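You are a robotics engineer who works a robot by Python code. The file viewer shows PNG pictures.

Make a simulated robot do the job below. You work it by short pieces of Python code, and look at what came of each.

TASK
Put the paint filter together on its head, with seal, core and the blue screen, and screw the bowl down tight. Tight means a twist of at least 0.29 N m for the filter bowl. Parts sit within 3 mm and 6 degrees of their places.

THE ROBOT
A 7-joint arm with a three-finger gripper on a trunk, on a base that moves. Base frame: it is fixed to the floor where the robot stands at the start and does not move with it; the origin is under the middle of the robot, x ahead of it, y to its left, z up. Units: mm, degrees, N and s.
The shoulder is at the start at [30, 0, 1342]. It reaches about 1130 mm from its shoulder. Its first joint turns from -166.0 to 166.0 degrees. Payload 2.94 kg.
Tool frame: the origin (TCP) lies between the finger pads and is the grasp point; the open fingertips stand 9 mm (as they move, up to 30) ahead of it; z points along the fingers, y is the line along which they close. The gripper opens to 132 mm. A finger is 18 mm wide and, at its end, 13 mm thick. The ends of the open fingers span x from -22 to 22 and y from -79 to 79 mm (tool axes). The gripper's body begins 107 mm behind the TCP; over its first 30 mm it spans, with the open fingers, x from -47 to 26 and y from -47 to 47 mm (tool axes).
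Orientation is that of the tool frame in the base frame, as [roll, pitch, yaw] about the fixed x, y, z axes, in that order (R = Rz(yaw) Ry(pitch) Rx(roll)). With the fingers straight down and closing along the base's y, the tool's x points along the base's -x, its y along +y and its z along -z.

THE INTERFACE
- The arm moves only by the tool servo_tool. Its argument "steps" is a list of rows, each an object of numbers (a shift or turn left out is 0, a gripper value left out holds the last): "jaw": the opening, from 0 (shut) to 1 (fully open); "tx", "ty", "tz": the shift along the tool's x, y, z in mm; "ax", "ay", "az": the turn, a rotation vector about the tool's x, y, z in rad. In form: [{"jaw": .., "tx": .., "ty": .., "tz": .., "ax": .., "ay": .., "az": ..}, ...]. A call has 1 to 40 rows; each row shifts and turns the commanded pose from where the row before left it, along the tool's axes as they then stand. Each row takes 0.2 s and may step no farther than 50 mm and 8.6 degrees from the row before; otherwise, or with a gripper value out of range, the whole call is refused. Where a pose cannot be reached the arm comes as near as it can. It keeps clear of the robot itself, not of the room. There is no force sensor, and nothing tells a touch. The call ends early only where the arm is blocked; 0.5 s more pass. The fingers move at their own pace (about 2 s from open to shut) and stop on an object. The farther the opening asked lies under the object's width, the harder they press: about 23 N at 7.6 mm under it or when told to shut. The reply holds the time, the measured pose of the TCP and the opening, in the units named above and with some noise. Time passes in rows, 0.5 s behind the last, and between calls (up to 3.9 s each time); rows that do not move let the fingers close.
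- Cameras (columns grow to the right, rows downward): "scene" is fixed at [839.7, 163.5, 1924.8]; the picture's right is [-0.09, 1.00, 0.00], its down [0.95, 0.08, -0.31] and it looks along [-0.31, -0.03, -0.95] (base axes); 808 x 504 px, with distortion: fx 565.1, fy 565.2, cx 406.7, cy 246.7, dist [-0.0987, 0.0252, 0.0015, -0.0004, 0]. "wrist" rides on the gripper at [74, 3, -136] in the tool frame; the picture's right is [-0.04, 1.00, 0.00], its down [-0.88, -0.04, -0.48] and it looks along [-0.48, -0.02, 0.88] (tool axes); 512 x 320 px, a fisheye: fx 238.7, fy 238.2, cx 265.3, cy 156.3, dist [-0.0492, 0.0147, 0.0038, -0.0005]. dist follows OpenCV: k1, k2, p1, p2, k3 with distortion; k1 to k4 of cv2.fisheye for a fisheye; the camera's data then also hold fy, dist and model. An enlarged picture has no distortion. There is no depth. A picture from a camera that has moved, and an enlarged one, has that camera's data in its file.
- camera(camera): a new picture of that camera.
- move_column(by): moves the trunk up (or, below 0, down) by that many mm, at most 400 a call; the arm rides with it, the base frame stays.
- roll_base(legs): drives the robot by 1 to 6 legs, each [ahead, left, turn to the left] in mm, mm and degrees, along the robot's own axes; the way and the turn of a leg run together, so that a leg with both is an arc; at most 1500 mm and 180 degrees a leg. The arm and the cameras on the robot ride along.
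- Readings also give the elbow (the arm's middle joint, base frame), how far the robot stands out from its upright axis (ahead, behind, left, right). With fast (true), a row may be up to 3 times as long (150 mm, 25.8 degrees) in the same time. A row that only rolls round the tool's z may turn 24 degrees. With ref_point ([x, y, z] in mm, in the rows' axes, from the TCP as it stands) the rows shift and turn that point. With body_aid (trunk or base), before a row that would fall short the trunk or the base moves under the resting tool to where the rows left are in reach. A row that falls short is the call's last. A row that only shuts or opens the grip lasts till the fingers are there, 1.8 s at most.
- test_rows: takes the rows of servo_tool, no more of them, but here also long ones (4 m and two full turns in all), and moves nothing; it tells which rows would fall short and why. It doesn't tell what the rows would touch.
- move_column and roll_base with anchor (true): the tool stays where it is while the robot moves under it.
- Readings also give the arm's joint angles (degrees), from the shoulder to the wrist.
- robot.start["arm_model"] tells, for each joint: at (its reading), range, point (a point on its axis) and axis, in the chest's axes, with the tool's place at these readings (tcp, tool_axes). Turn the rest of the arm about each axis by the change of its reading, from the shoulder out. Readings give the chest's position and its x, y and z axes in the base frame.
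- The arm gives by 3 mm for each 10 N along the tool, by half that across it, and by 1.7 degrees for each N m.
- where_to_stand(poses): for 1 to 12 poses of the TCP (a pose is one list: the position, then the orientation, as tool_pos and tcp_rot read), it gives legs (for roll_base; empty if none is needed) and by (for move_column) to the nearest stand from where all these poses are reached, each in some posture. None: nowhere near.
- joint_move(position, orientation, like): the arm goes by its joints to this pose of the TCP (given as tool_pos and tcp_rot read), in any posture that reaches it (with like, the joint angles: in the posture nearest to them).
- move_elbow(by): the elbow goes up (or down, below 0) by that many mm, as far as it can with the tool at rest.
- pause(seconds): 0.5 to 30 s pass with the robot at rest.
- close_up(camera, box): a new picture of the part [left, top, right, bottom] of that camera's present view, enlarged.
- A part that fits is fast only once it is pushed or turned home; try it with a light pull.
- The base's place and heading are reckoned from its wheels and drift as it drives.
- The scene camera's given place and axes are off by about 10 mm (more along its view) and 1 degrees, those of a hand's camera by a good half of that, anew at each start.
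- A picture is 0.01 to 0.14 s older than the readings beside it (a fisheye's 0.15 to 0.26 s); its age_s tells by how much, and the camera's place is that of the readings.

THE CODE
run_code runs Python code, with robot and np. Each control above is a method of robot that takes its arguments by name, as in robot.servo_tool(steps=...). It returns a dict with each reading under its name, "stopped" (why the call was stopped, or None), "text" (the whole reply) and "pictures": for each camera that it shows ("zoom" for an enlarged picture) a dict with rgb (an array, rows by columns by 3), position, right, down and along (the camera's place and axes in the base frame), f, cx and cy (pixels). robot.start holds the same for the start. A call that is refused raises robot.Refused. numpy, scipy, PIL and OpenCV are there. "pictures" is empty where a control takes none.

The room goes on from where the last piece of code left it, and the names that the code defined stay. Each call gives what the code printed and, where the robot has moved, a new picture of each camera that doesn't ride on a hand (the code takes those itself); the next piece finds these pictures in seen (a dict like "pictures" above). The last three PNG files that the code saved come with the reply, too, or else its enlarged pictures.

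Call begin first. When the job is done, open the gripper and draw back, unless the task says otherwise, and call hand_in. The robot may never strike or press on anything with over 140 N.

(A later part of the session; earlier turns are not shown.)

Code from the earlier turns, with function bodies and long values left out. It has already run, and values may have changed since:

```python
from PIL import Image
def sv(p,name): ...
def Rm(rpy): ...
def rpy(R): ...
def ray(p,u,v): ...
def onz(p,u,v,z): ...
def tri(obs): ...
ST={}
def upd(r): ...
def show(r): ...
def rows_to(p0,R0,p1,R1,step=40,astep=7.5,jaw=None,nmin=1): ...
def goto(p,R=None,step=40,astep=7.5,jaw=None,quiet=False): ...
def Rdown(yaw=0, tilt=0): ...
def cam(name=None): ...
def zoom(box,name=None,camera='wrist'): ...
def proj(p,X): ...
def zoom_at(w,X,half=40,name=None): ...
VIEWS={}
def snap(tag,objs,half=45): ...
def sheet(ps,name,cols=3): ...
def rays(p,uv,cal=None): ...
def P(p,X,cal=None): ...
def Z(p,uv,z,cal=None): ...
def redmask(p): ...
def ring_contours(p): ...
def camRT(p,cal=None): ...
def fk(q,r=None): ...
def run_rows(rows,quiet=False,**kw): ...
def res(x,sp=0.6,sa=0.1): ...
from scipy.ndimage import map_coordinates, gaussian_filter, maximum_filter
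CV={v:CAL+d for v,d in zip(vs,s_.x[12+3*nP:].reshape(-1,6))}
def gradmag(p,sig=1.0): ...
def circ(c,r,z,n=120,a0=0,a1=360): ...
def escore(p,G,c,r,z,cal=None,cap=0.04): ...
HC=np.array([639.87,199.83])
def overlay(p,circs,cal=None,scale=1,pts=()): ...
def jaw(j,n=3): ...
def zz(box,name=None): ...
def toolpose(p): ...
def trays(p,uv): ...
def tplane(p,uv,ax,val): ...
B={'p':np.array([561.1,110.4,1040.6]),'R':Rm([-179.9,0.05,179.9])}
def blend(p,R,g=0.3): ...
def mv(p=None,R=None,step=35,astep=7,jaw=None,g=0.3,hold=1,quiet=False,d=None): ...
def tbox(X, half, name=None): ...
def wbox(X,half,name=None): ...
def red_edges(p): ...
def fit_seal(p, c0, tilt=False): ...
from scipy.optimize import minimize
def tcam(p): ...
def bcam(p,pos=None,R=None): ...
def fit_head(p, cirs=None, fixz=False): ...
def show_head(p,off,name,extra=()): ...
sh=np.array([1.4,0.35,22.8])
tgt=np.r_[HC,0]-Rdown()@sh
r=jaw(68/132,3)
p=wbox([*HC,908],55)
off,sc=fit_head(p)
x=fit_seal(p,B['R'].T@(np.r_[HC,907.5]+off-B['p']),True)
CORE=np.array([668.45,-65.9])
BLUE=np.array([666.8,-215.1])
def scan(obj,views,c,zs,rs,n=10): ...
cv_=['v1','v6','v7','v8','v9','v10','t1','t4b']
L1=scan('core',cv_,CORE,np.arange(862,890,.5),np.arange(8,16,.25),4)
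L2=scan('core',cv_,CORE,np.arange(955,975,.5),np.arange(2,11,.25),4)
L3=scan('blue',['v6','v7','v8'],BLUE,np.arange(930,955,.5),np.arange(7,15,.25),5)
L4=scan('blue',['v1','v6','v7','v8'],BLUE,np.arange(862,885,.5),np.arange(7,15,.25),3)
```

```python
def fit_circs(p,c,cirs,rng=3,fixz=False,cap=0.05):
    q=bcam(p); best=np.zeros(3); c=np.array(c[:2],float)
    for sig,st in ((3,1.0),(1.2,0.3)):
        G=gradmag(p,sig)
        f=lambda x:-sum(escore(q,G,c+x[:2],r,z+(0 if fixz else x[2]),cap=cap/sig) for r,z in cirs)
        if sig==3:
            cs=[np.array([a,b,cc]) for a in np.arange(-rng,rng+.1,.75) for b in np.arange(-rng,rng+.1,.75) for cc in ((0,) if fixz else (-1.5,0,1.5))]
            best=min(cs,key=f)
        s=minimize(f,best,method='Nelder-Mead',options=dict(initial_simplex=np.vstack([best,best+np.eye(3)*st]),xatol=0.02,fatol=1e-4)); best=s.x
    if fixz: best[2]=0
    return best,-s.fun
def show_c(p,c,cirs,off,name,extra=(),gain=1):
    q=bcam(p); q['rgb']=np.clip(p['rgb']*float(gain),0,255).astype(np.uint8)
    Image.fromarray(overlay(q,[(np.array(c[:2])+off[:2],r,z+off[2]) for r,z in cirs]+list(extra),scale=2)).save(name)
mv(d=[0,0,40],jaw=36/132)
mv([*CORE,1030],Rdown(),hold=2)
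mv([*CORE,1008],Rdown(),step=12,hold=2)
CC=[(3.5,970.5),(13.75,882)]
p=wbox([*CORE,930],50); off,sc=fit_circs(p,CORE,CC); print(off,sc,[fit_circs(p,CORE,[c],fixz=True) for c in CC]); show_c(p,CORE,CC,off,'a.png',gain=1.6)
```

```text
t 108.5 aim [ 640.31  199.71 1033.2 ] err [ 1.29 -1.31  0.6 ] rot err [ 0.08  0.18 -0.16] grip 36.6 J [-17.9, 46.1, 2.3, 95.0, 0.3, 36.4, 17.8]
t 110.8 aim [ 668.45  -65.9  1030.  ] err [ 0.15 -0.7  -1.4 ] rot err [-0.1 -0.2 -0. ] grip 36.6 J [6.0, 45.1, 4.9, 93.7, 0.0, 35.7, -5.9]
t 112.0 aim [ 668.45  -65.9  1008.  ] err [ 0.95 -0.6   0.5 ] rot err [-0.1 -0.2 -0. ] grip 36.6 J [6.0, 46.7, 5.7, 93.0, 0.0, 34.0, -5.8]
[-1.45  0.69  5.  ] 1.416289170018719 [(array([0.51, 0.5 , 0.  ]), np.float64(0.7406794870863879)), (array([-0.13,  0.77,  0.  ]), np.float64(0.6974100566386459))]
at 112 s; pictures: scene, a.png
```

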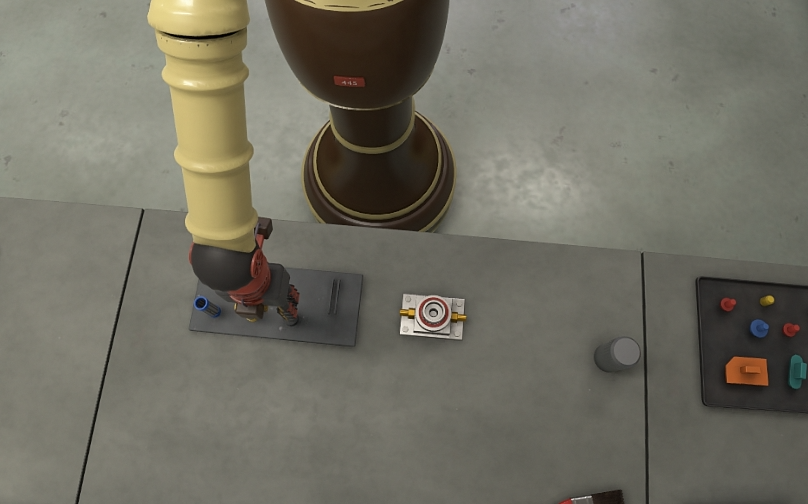

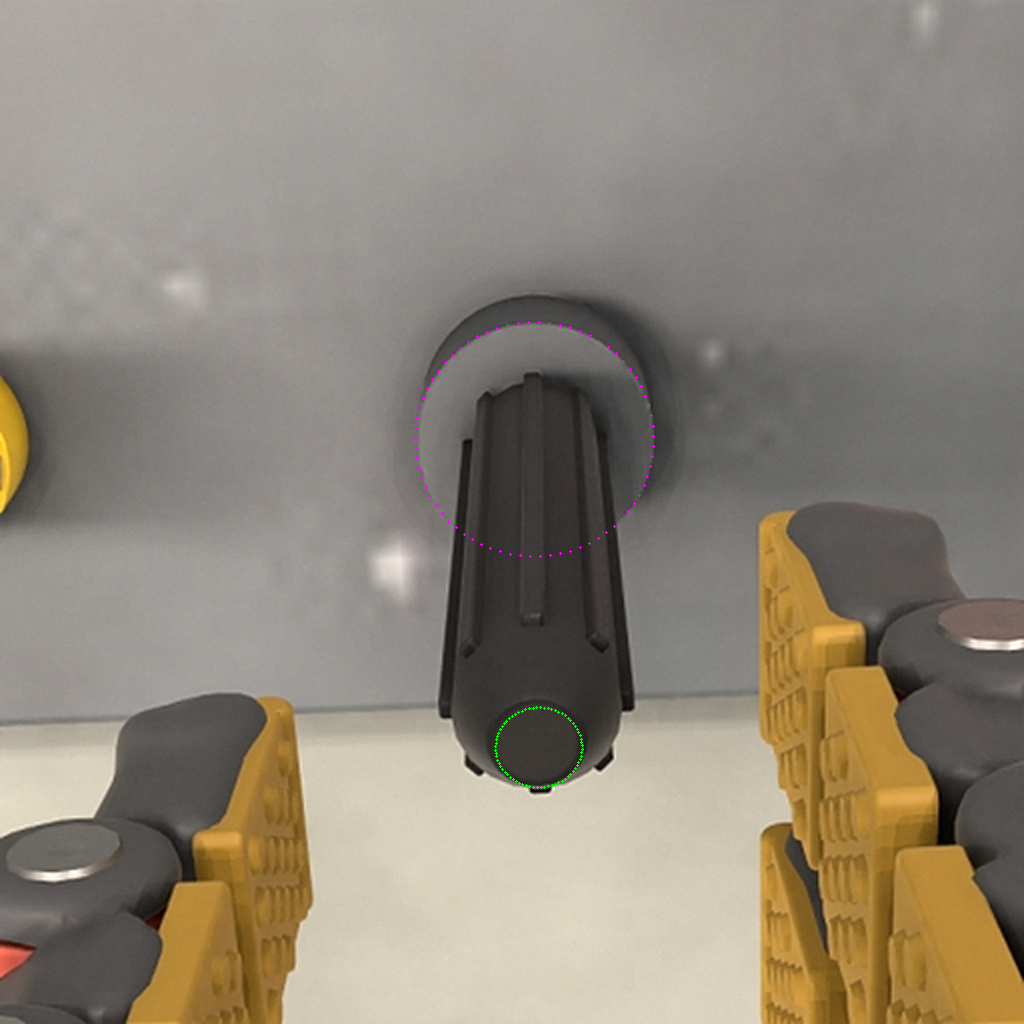

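```python
B['p']=B['p']-np.array([0.3,0.6,0])
mv([*CORE,945],Rdown(),step=10,hold=2,g=0.1)
p=tbox([0,0,15],70); print([fit_circs(p,CORE,[c],fixz=True) for c in CC]); show_c(p,CORE,CC,np.zeros(3),'a.png',gain=1.6)
r=jaw(22/132,2); r=jaw(8/132,4); show(r)
p=tbox([0,0,15],70); print([fit_circs(p,CORE,[c],fixz=True) for c in CC]); show_c(p,CORE,CC,np.zeros(3),'b.png',gain=1.6)
```

```text
t 114.0 aim [668.45 -65.9  945.  ] err [ 0.05  0.2  -0.6 ] rot err [-0.1  0.  -0.1] grip 36.6 J [5.9, 52.2, 7.8, 89.8, -0.1, 29.9, -5.7]
[(array([-0.03, -0.02,  0.  ]), np.float64(0.854150807330297)), (array([-0.71,  0.35,  0.  ]), np.float64(0.6612249227818268))]
t 117.5 pos [669.7, -64.6, 945.8] rot [-179.8, -0.1, 179.9] grip 16.5 J [5.9, 52.3, 7.7, 89.5, -0.3, 30.2, -5.5] stopped None
[(array([-0.81,  0.21,  0.  ]), np.float64(0.9007378243781254)), (array([4.29, 0.91, 0.  ]), np.float64(0.4836776270705186))]
at 118 s; pictures: scene, a.png, b.png
```

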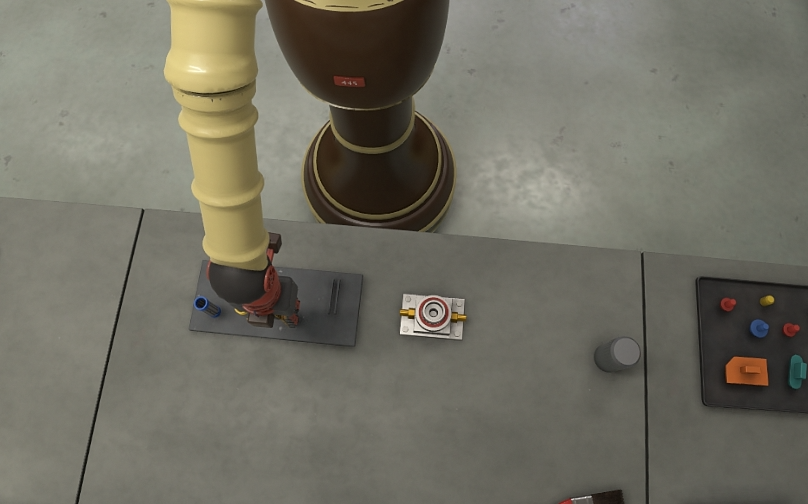

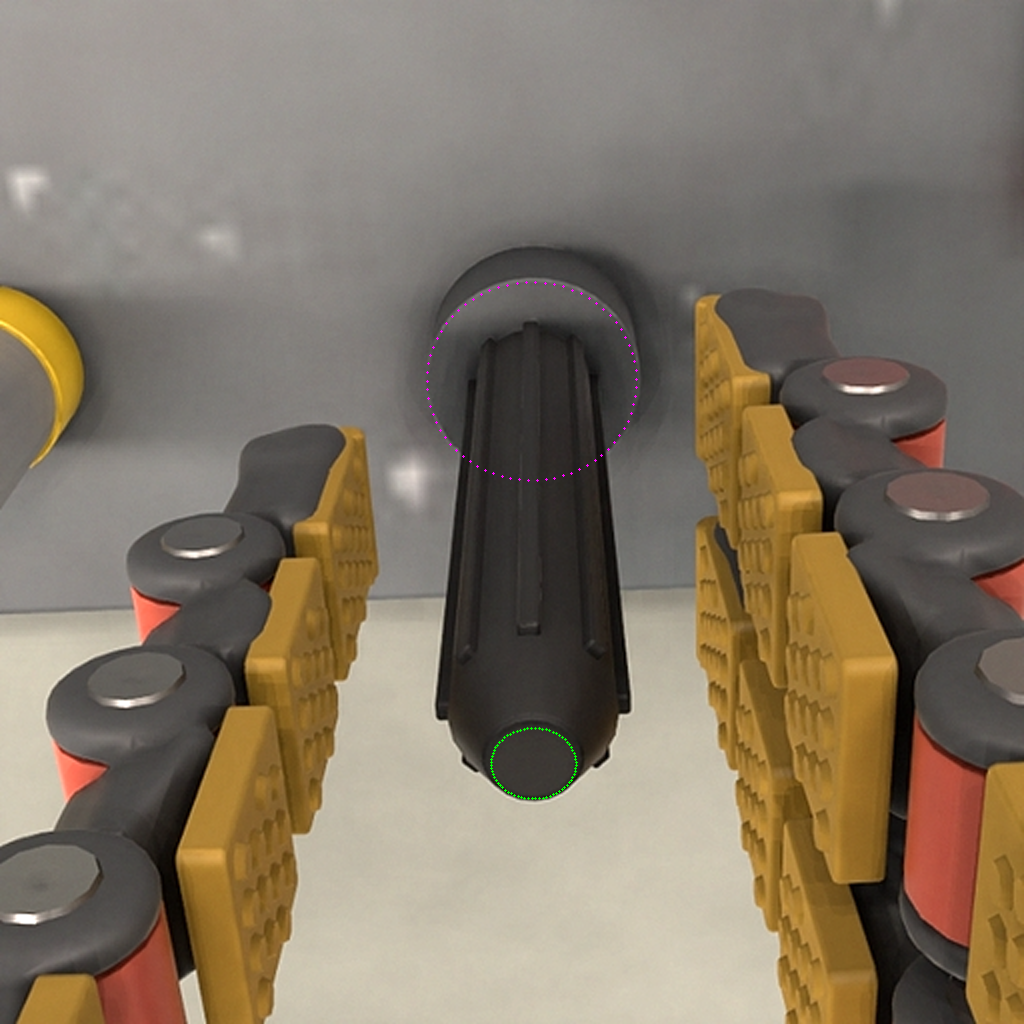

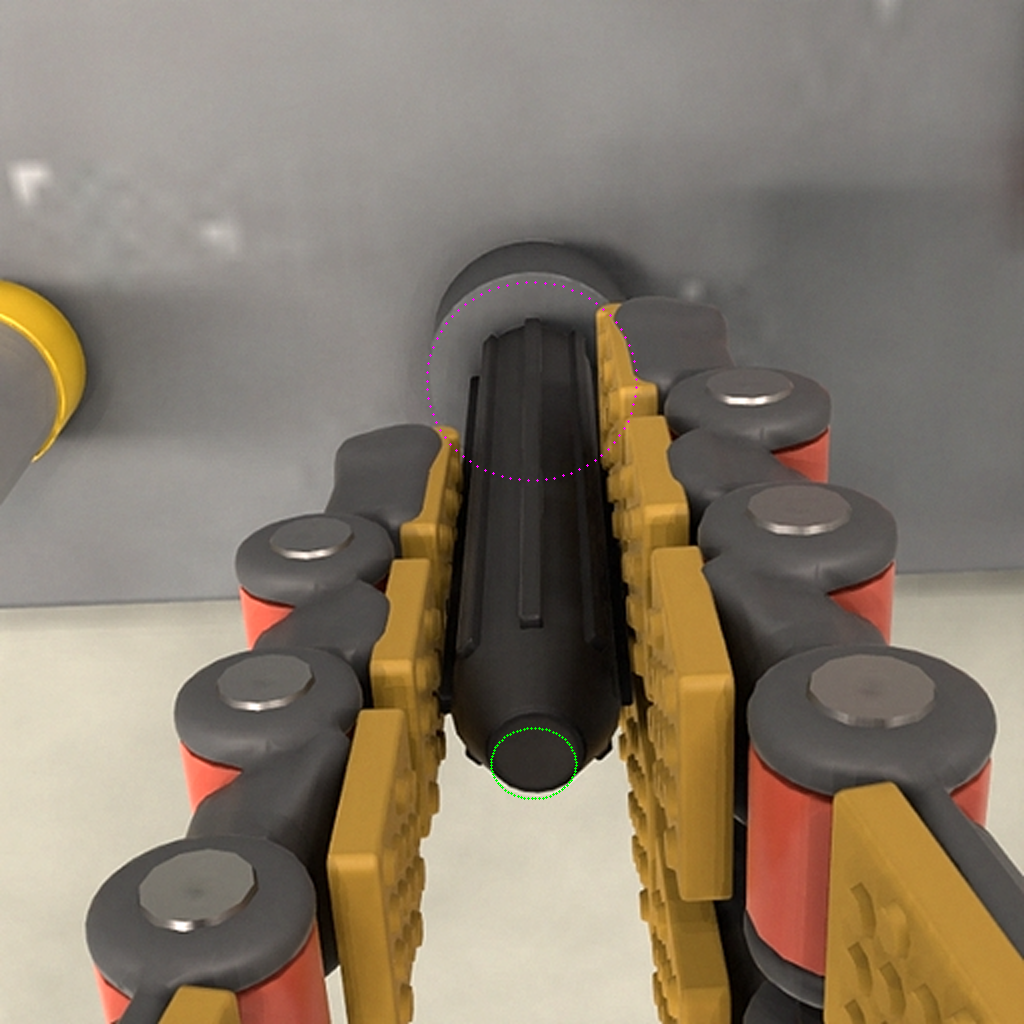

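```python
pc0=p; coreB=(B['p'].copy(),B['R'].copy())
mv(d=[0,0,18],step=3,g=0.1)
mv(d=[0,0,22],step=8,g=0.1,hold=2)
p=tbox([0,0,15],70); pc1=p
Image.fromarray(overlay(dict(tcam(p),rgb=np.clip(p['rgb']*1.6,0,255).astype(np.uint8)),[((0.9,0.25),3.5,-25.5),((1.1,0.4),8.2,63),((1.1,0.4),6,75)],scale=2)).save('a.png')
zoom([200,250,330,350],'b.png','scene');
```

```text
t 119.2 aim [668.46 -65.88 962.94] err [ 2.04  1.38 -1.14] rot err [-0.09  0.1  -0.09] grip 16.5 J [5.8, 50.6, 7.4, 90.2, -0.2, 31.5, -5.5]
t 120.3 aim [668.66 -65.74 984.83] err [2.64 1.54 0.87] rot err [-0.18  0.09 -0.08] grip 16.5 J [5.8, 48.4, 7.1, 91.3, -0.2, 33.0, -5.5]
at 120 s; pictures: scene, a.png, b.png
```

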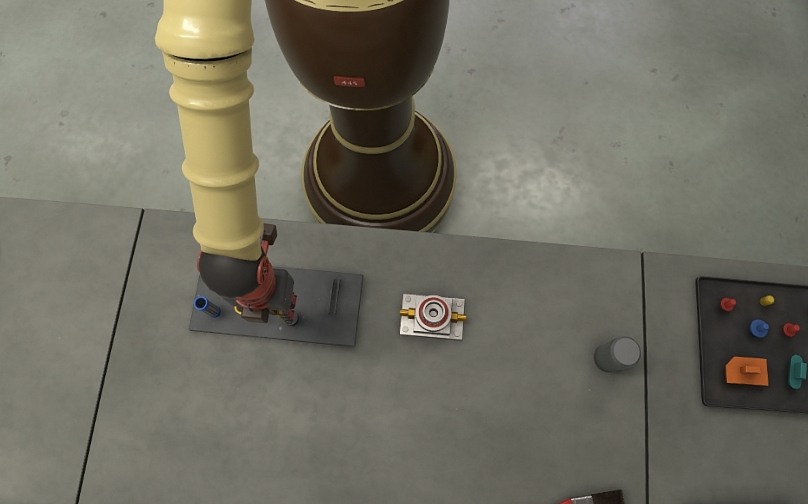

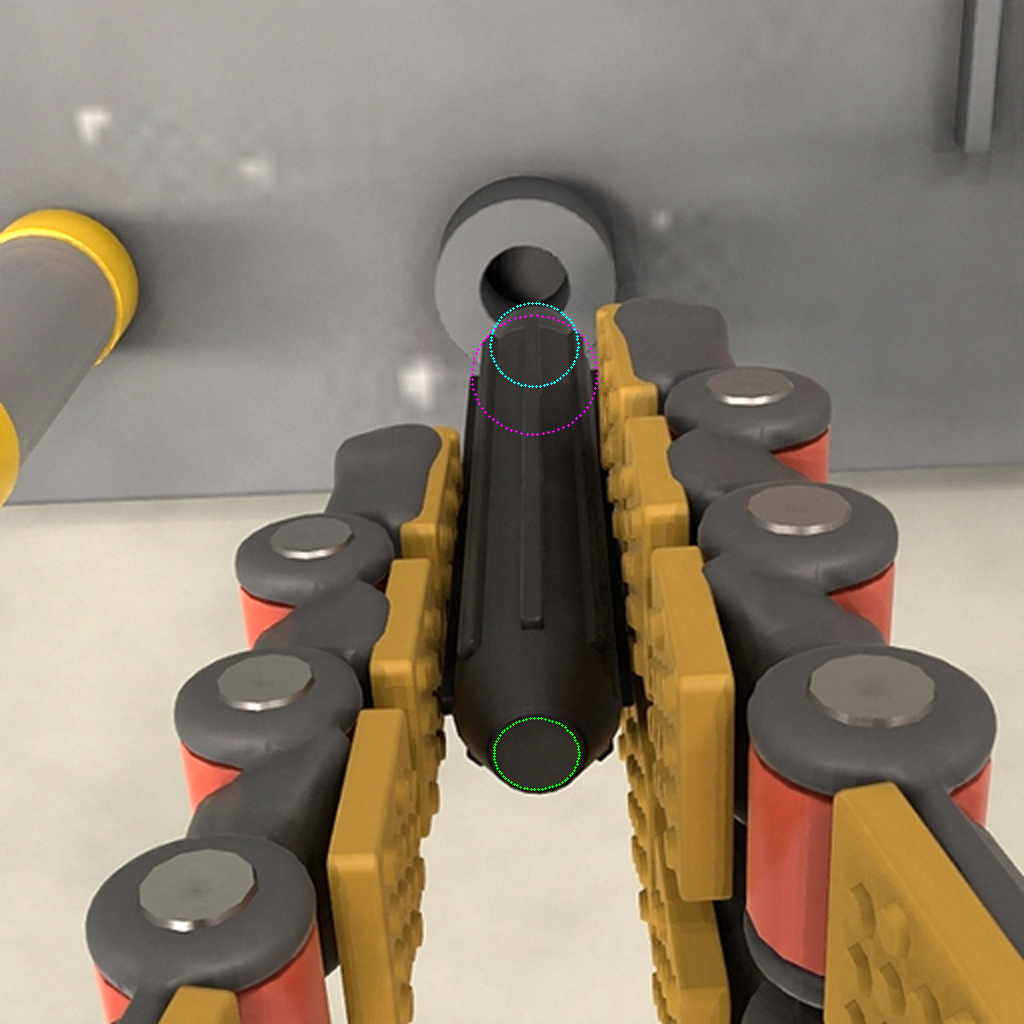

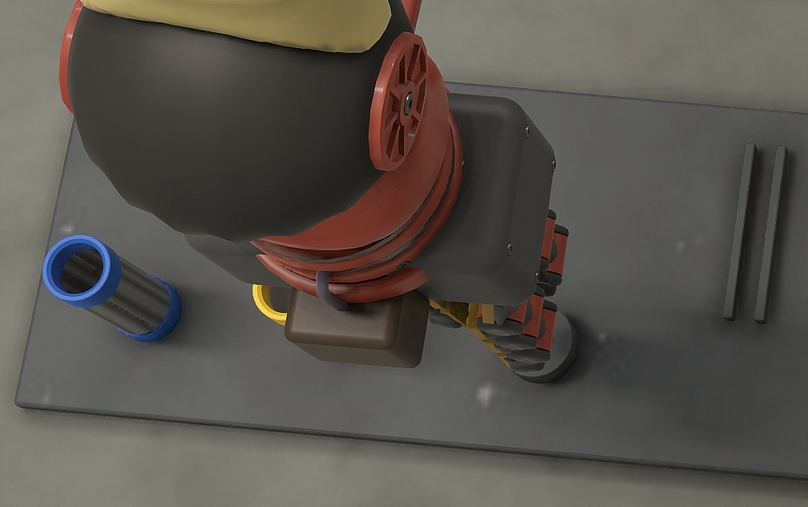

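```python
ch=np.array([0.9,0.35,63])
tgt=np.r_[HC,0]-Rdown()@ch
mv(d=[0,0,45],step=20)
mv([tgt[0],tgt[1],1030],Rdown(),step=25,hold=2)
mv([tgt[0],tgt[1],1008],Rdown(),step=8,hold=3)
p=tbox([0,0,75],48); off,sc=fit_head(p); print(off,sc,fit_head(p,fixz=True))
cw=B['p']+B['R']@ch
show_head(p,off,'a.png',[(cw,8.2,cw[2])])
```

```text
t 121.4 aim [ 668.92  -65.59 1029.91] err [ 1.58  0.99 -1.11] rot err [-0.16  0.08 -0.17] grip 16.5 J [5.8, 44.5, 6.2, 92.6, -0.2, 36.4, -5.5]
t 124.3 aim [ 640.77  199.48 1030.  ] err [1.83 0.92 0.  ] rot err [0.1 0.2 0.2] grip 16.5 J [-18.0, 43.4, 8.3, 91.4, 0.3, 36.8, 17.5]
t 126.1 aim [ 640.77  199.48 1008.  ] err [-0.27  1.42  1.9 ] rot err [-0.   0.2  0.2] grip 16.5 J [-18.0, 44.9, 9.1, 90.8, 0.2, 34.9, 17.5]
[ 1.86 -0.97 -0.14] 3.6878013743877727 (array([ 1.82, -0.96,  0.  ]), np.float64(3.6870383919855563))
at 126 s; pictures: scene, a.png
```

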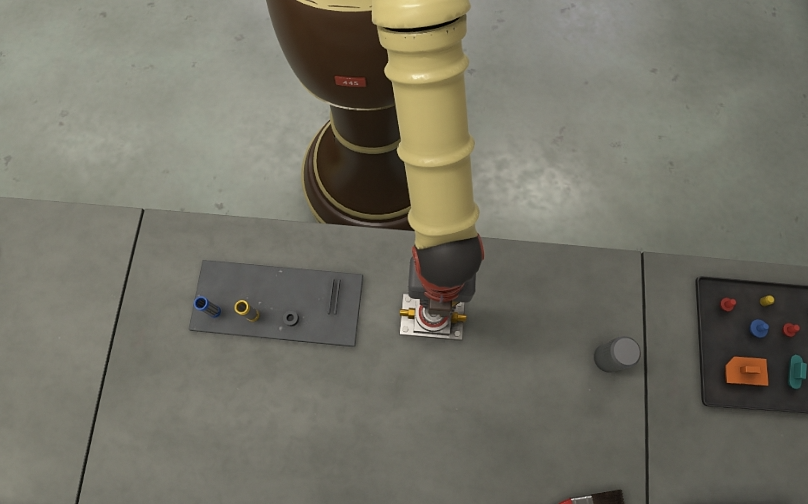

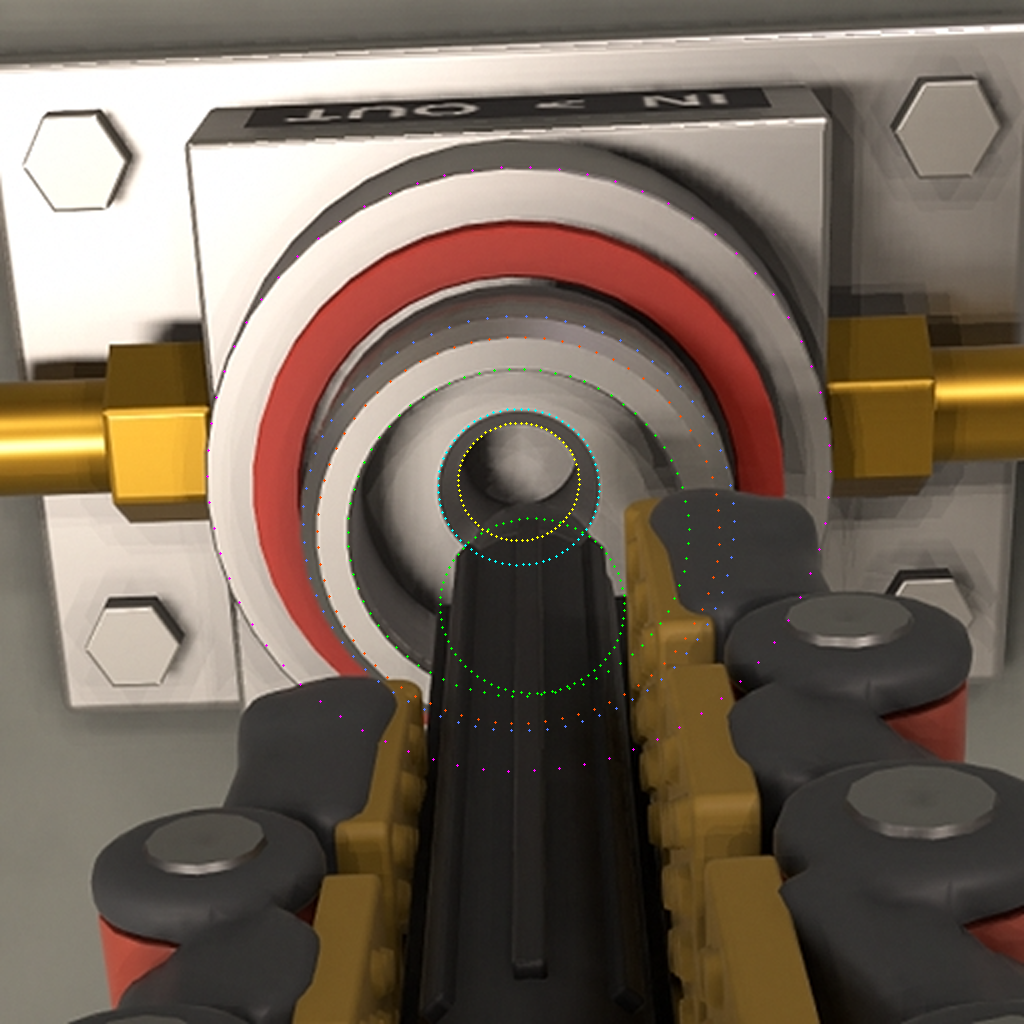

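```python
p=tbox([0,0,70],20); 
q=tcam(p); q['rgb']=np.clip(255*(p['rgb']/255.)**0.6,0,255).astype(np.uint8)
Image.fromarray(overlay(q,[(ch,8.2,62.5),(ch,6,73)],scale=2)).save('a.png')
B['p']=B['p']-off
mv([tgt[0],tgt[1],983],Rdown(),step=5,hold=3,g=0)
p=tbox([0,0,70],48); off,sc=fit_head(p); print(off,sc,fit_head(p,fixz=True))
cw=B['p']+B['R']@ch
show_head(p,off,'b.png',[(cw,8.2,cw[2])])
```

```text
t 128.0 aim [640.77 199.48 983.  ] err [ 1.43 -0.58  1.1 ] rot err [-0.1 -0.3 -0.2] grip 16.5 J [-17.9, 46.9, 10.1, 89.8, 0.0, 32.6, 18.1]
[-0.26  1.01 -1.22] 2.9372072866399757 (array([-0.58,  1.1 ,  0.  ]), np.float64(2.894860810629078))
at 128 s; pictures: scene, a.png, b.png
```

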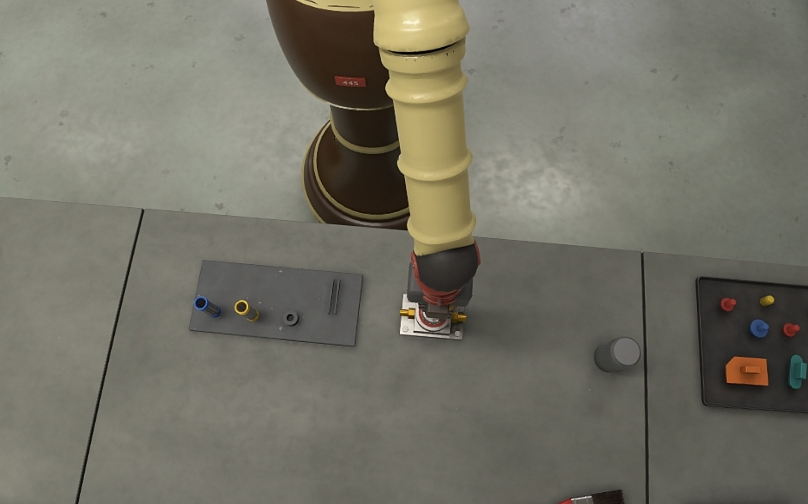

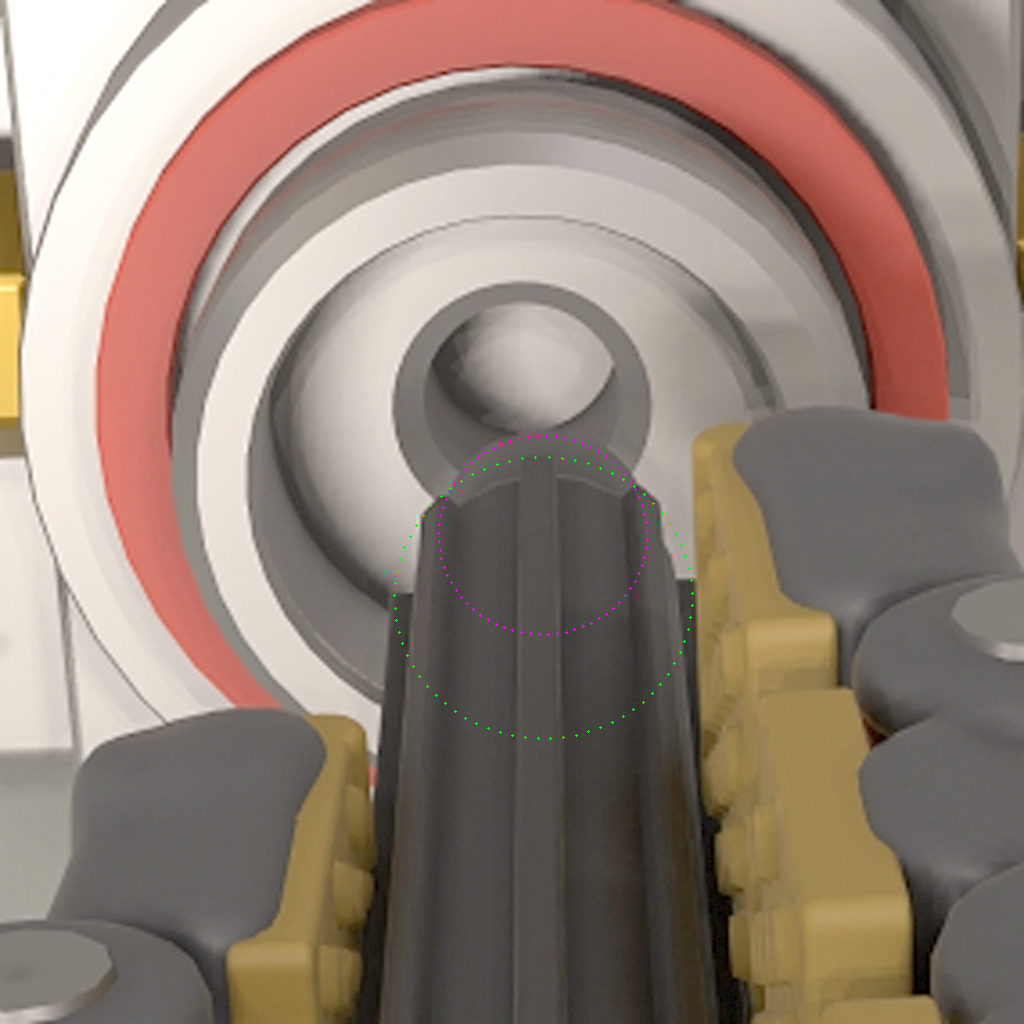

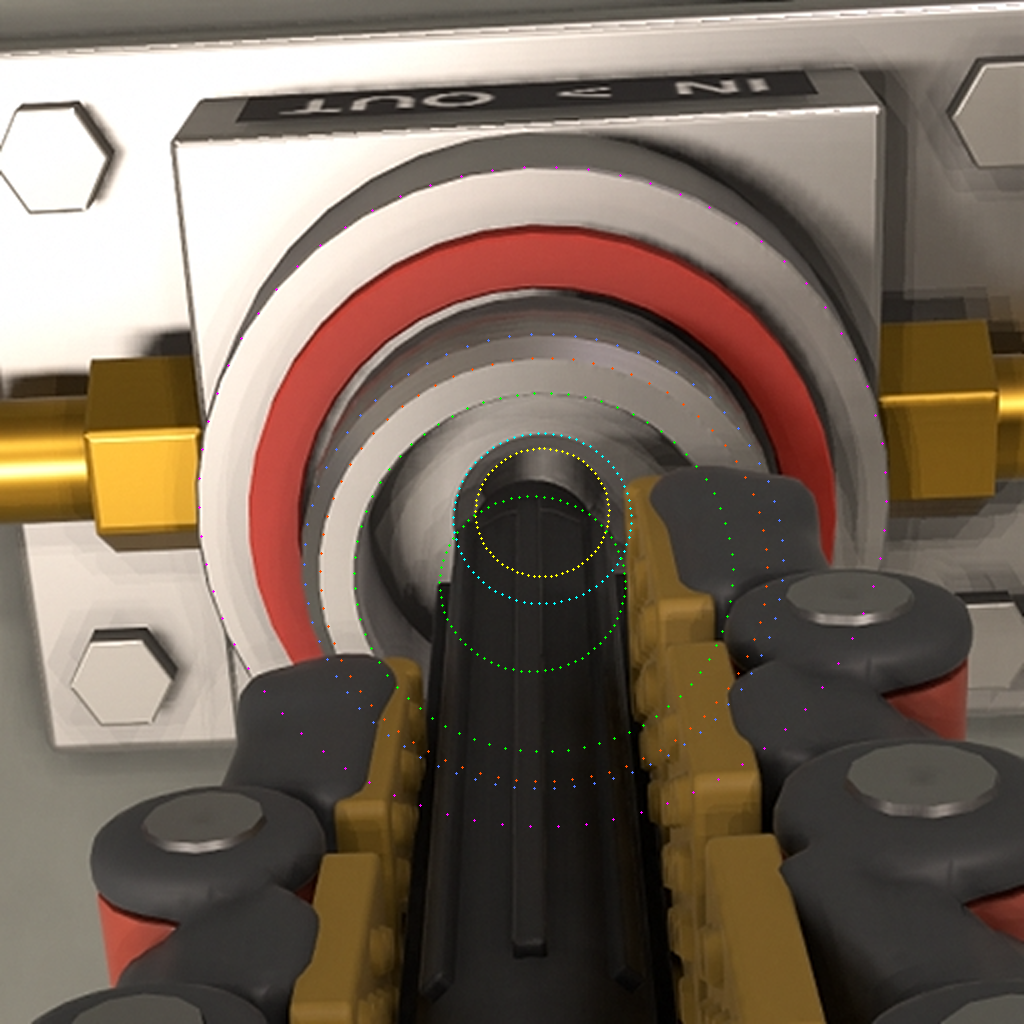

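```python
ch=np.array([0.9,0.22,63]); tgt=np.r_[HC,0]-Rdown()@ch
B['p']=B['p']-np.array([-0.4,1.05,-0.7])
mv([tgt[0],tgt[1],980],Rdown(),step=2,hold=2,g=0)
p=tbox([0,0,70],48); off,sc=fit_head(p); print(off,sc,fit_head(p,fixz=True))
B['p']=B['p']-np.r_[off[:2],0]*0.7
mv([tgt[0],tgt[1],972],Rdown(),step=1.5,hold=2,g=0)
p=tbox([0,0,70],48); off,sc=fit_head(p); print(off,sc,fit_head(p,fixz=True))
cw=B['p']+B['R']@ch
show_head(p,off,'a.png',[(cw,8.2,cw[2])])
def coretop(name=None):
    p=tbox([0,0,-22],25); q=tcam(p); G=gradmag(p,1.5)
    s=min((minimize(lambda x:-escore(q,G,x,3.5,-25.5,cap=0.04),[0.9+a,0.3],method='Nelder-Mead',options=dict(initial_simplex=np.array([[0.9+a,.3],[1.2+a,.3],[.9+a,.6]]))) for a in (-2,-1,0,1)),key=lambda s:s.fun)
    if name: Image.fromarray(overlay(q,[(s.x,3.5,-25.5)])).save(name)
    return s.x,-s.fun
print(coretop('b.png'))
```

```text
t 128.9 aim [640.77 199.61 980.  ] err [ 0.03  0.59 -1.7 ] rot err [-0.1 -0.3 -0.2] grip 16.5 J [-18.0, 47.3, 10.3, 89.6, 0.0, 32.2, 18.2]
[-0.42  0.04 -0.43] 2.9259329170416333 (array([-0.54,  0.05,  0.  ]), np.float64(2.9145435193104112))
t 130.6 aim [640.77 199.61 972.  ] err [ 1.73  0.39 -1.2 ] rot err [-0.1 -0.2 -0.2] grip 16.5 J [-18.0, 48.1, 10.5, 89.1, -0.1, 31.8, 18.2]
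[-0.47 -0.28  0.13] 2.8610563895370227 (array([-0.44, -0.28,  0.  ]), np.float64(2.859466617335916))
(array([0.49, 0.44]), np.float64(0.7504847363711827))
at 131 s; pictures: scene, a.png, b.png
```

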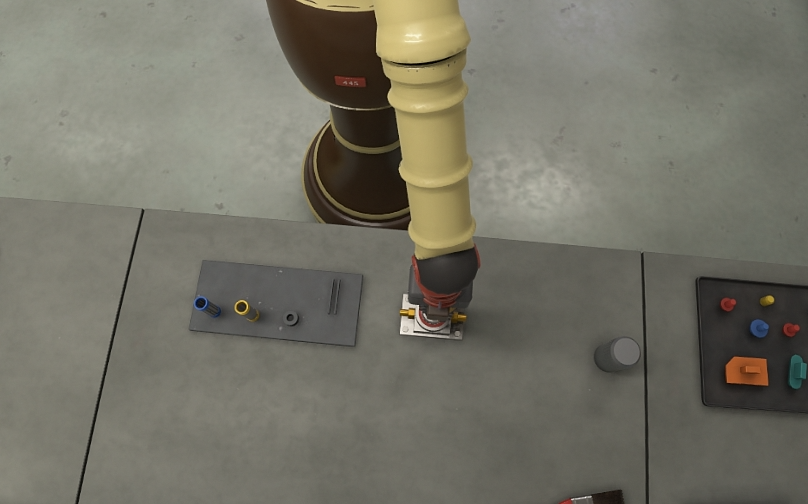

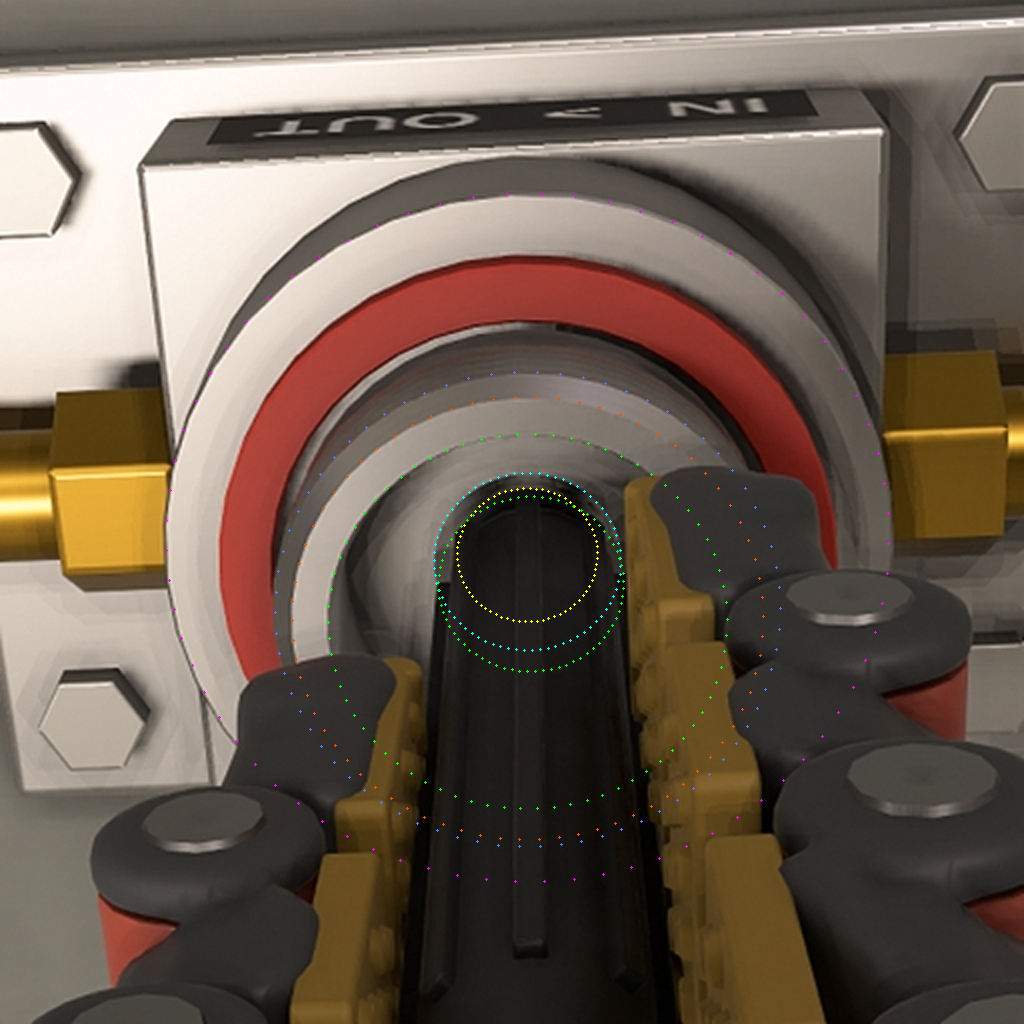

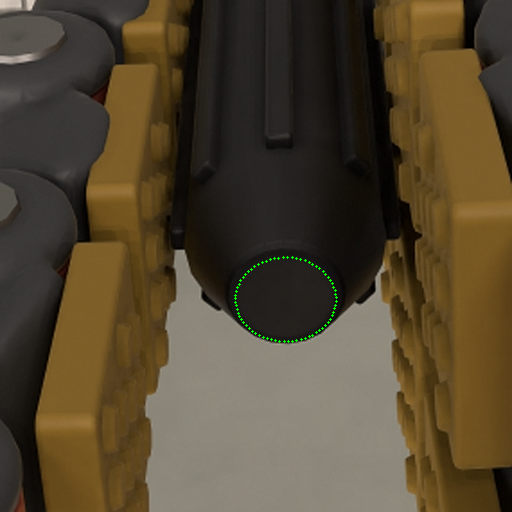

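```python
B['p']=B['p']-np.r_[off[:2],0]*0.7
for z in (968,965.5,963):
    mv([tgt[0],tgt[1],z],Rdown(),step=1,hold=2,g=0)
    p=tbox([0,0,70],48); off,sc=fit_head(p); print(z,'off',off,'true z',z-off[2],coretop())
cw=B['p']+B['R']@ch
show_head(p,off,'a.png')
```

```text
t 132.1 aim [640.77 199.61 968.  ] err [0.13 1.79 0.  ] rot err [-0.2 -0.3 -0.2] grip 16.5 J [-18.1, 48.3, 10.6, 89.0, -0.3, 31.4, 18.5]
968 off [-0.14 -0.38 -0.11] true z 968.1093811154695 (array([0.49, 0.45]), np.float64(0.7515074987159819))
t 133.2 aim [640.77 199.61 965.5 ] err [0.53 0.29 2.2 ] rot err [-0.1 -0.2 -0.2] grip 16.5 J [-18.0, 48.5, 10.6, 88.8, 0.0, 31.5, 18.2]
965.5 off [ 0.02 -0.24 -0.86] true z 966.3626587950267 (array([0.53, 0.46]), np.float64(0.750248913578036))
t 134.3 aim [640.77 199.61 963.  ] err [0.83 0.19 4.7 ] rot err [-0.  -0.1 -0.2] grip 16.5 J [-18.0, 48.8, 10.5, 88.5, 0.2, 31.8, 17.9]
963 off [-0.   -0.3  -3.79] true z 966.7901944166149 (array([0.41, 0.46]), np.float64(0.760537219926794))
at 134 s; pictures: scene, a.png
```

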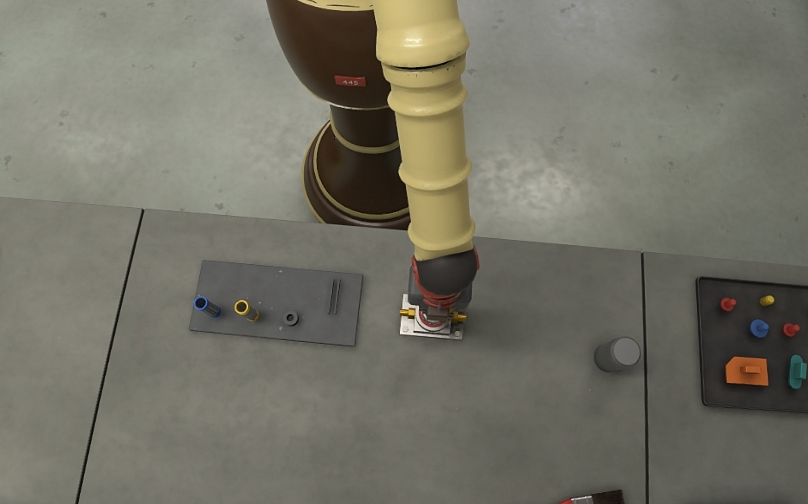

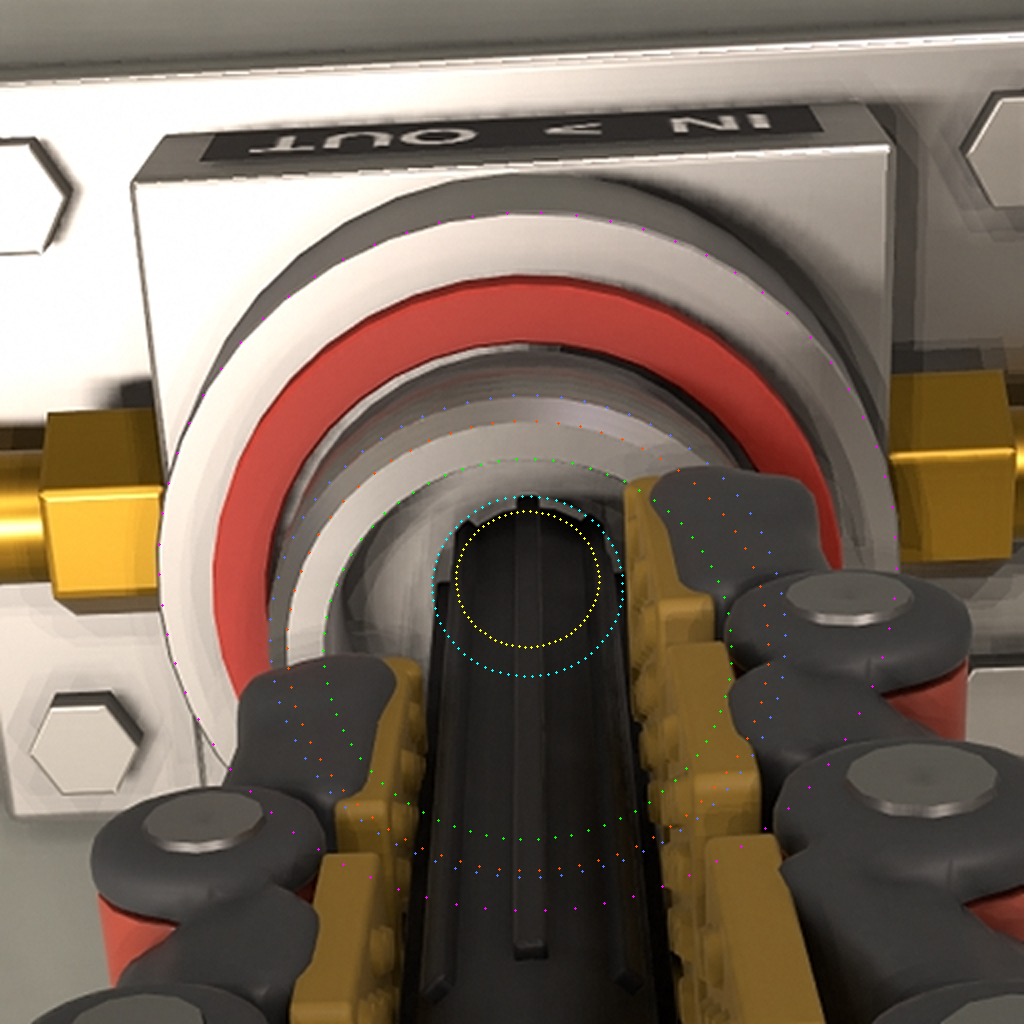

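```python
for z in (960.5,966.5):
    mv([tgt[0],tgt[1],z],Rdown(),step=1,hold=2,g=0,quiet=True)
    p=tbox([0,0,70],48); off,sc=fit_head(p); print(z,ST['p'],'off',off,'true z',z-off[2],coretop())
show_head(p,off,'a.png')
```

```text
LARGE ERROR time_s: 135.4
tool_pos: [641.8, 199.8, 967.7]
tcp_rot: [180.0, 0.2, 179.8]
grip_width: 16.5
joint angles: [-18.0, 48.9, 10.5, 88.3, 0.2, 31.7, 18.0]
elbow: [391.2, 118.4, 1565.0]
joints allow a turn about the tool's z of: [150.0, -190.0]
trunk travel left (down, up): [-404.0, 136.0]
robot x, y, heading: [1.5, -2.8, -0.2]
stands out: [703.0, 270.0, 278.0, 270.0]
chest position: [5.4, 3.5, 1338.8]
chest axes: [[1.0, 0.0, -0.0039], [0.0, 1.0, -0.002], [0.0039, 0.002, 1.0]]
960.5 [641.8 199.8 967.7] off [-0.83 -0.34 -4.38] true z 964.8768447563396 (array([0.02, 0.46]), np.float64(0.7791992617971052))
966.5 [641.3 199.7 967.7] off [-0.33  0.06  0.83] true z 965.6746041384224 (array([-0.01,  0.5 ]), np.float64(0.7836248526719352))
at 137 s; pictures: scene, a.png
```

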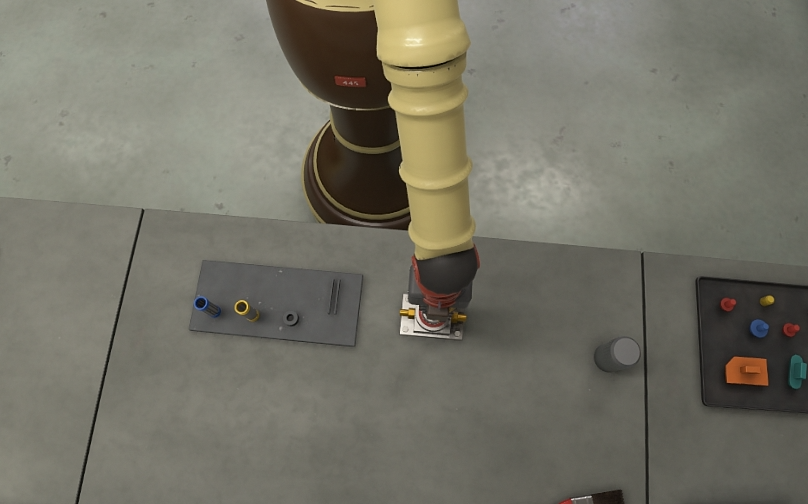

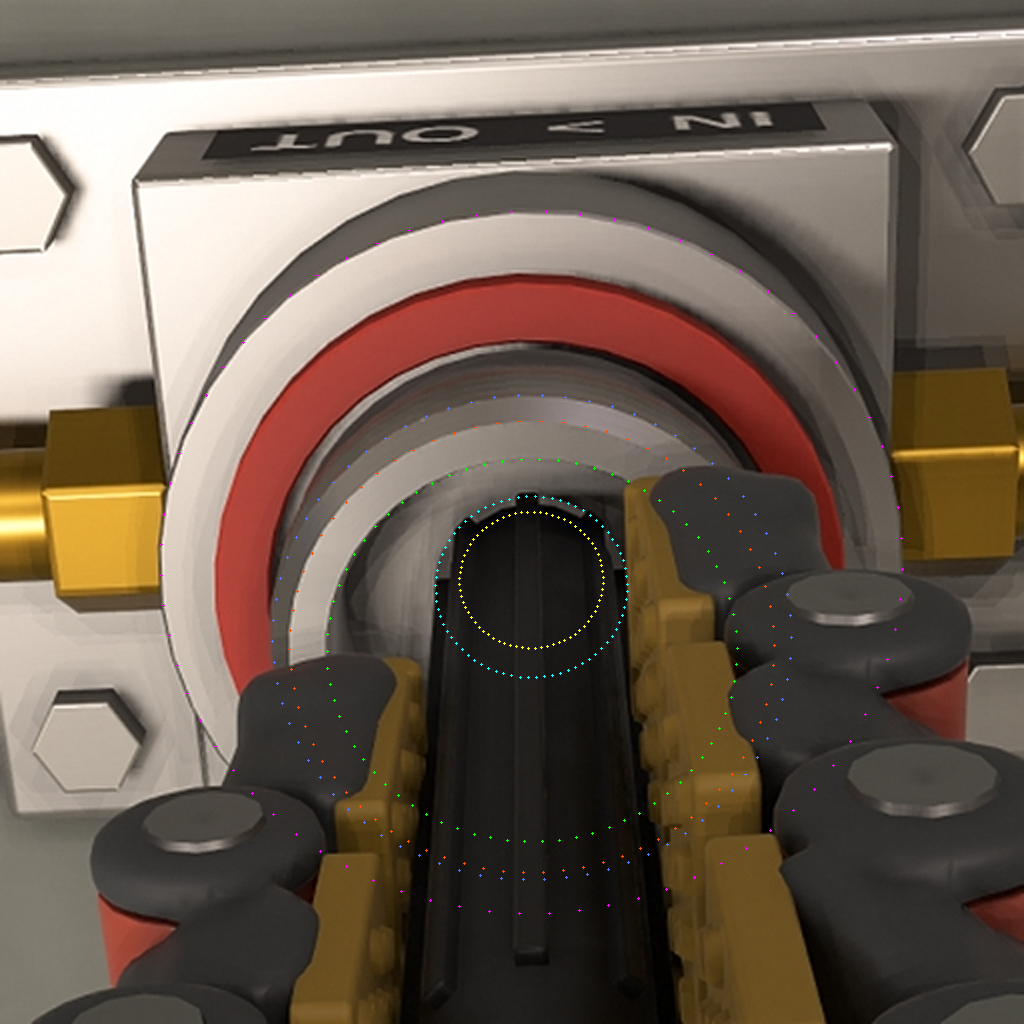

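```python
r=jaw(42/132,3); show(r)
mv(d=[0,0,75],step=12,hold=3,g=0.2)
p=wbox([*HC,945],50); off,sc=fit_head(p); print(off,sc)
B['p']=B['p']-off
print(fit_circs(p,HC,[(3.5,992.4)],fixz=True))
show_head(p,np.zeros(3),'a.png',[(HC,3.5,992.4)])
zoom([385,270,485,345],'b.png','scene');
```

```text
t 138.7 pos [641.2, 200.0, 967.9] rot [-179.9, 0.3, 179.8] grip 42.3 J [-18.1, 48.4, 10.8, 88.9, -0.2, 31.3, 18.4] stopped None
t 140.8 aim [ 640.77  199.61 1041.5 ] err [ 0.53 -0.41  1.  ] rot err [-0.1 -0.3 -0.2] grip 42.3 J [-18.1, 41.7, 9.3, 91.4, -0.2, 37.1, 18.5]
[ 0.96 -0.62  0.12] 3.9884441008942106
(array([ 2.55, -0.68,  0.  ]), np.float64(0.6542899121187155))
at 141 s; pictures: scene, a.png, b.png
```

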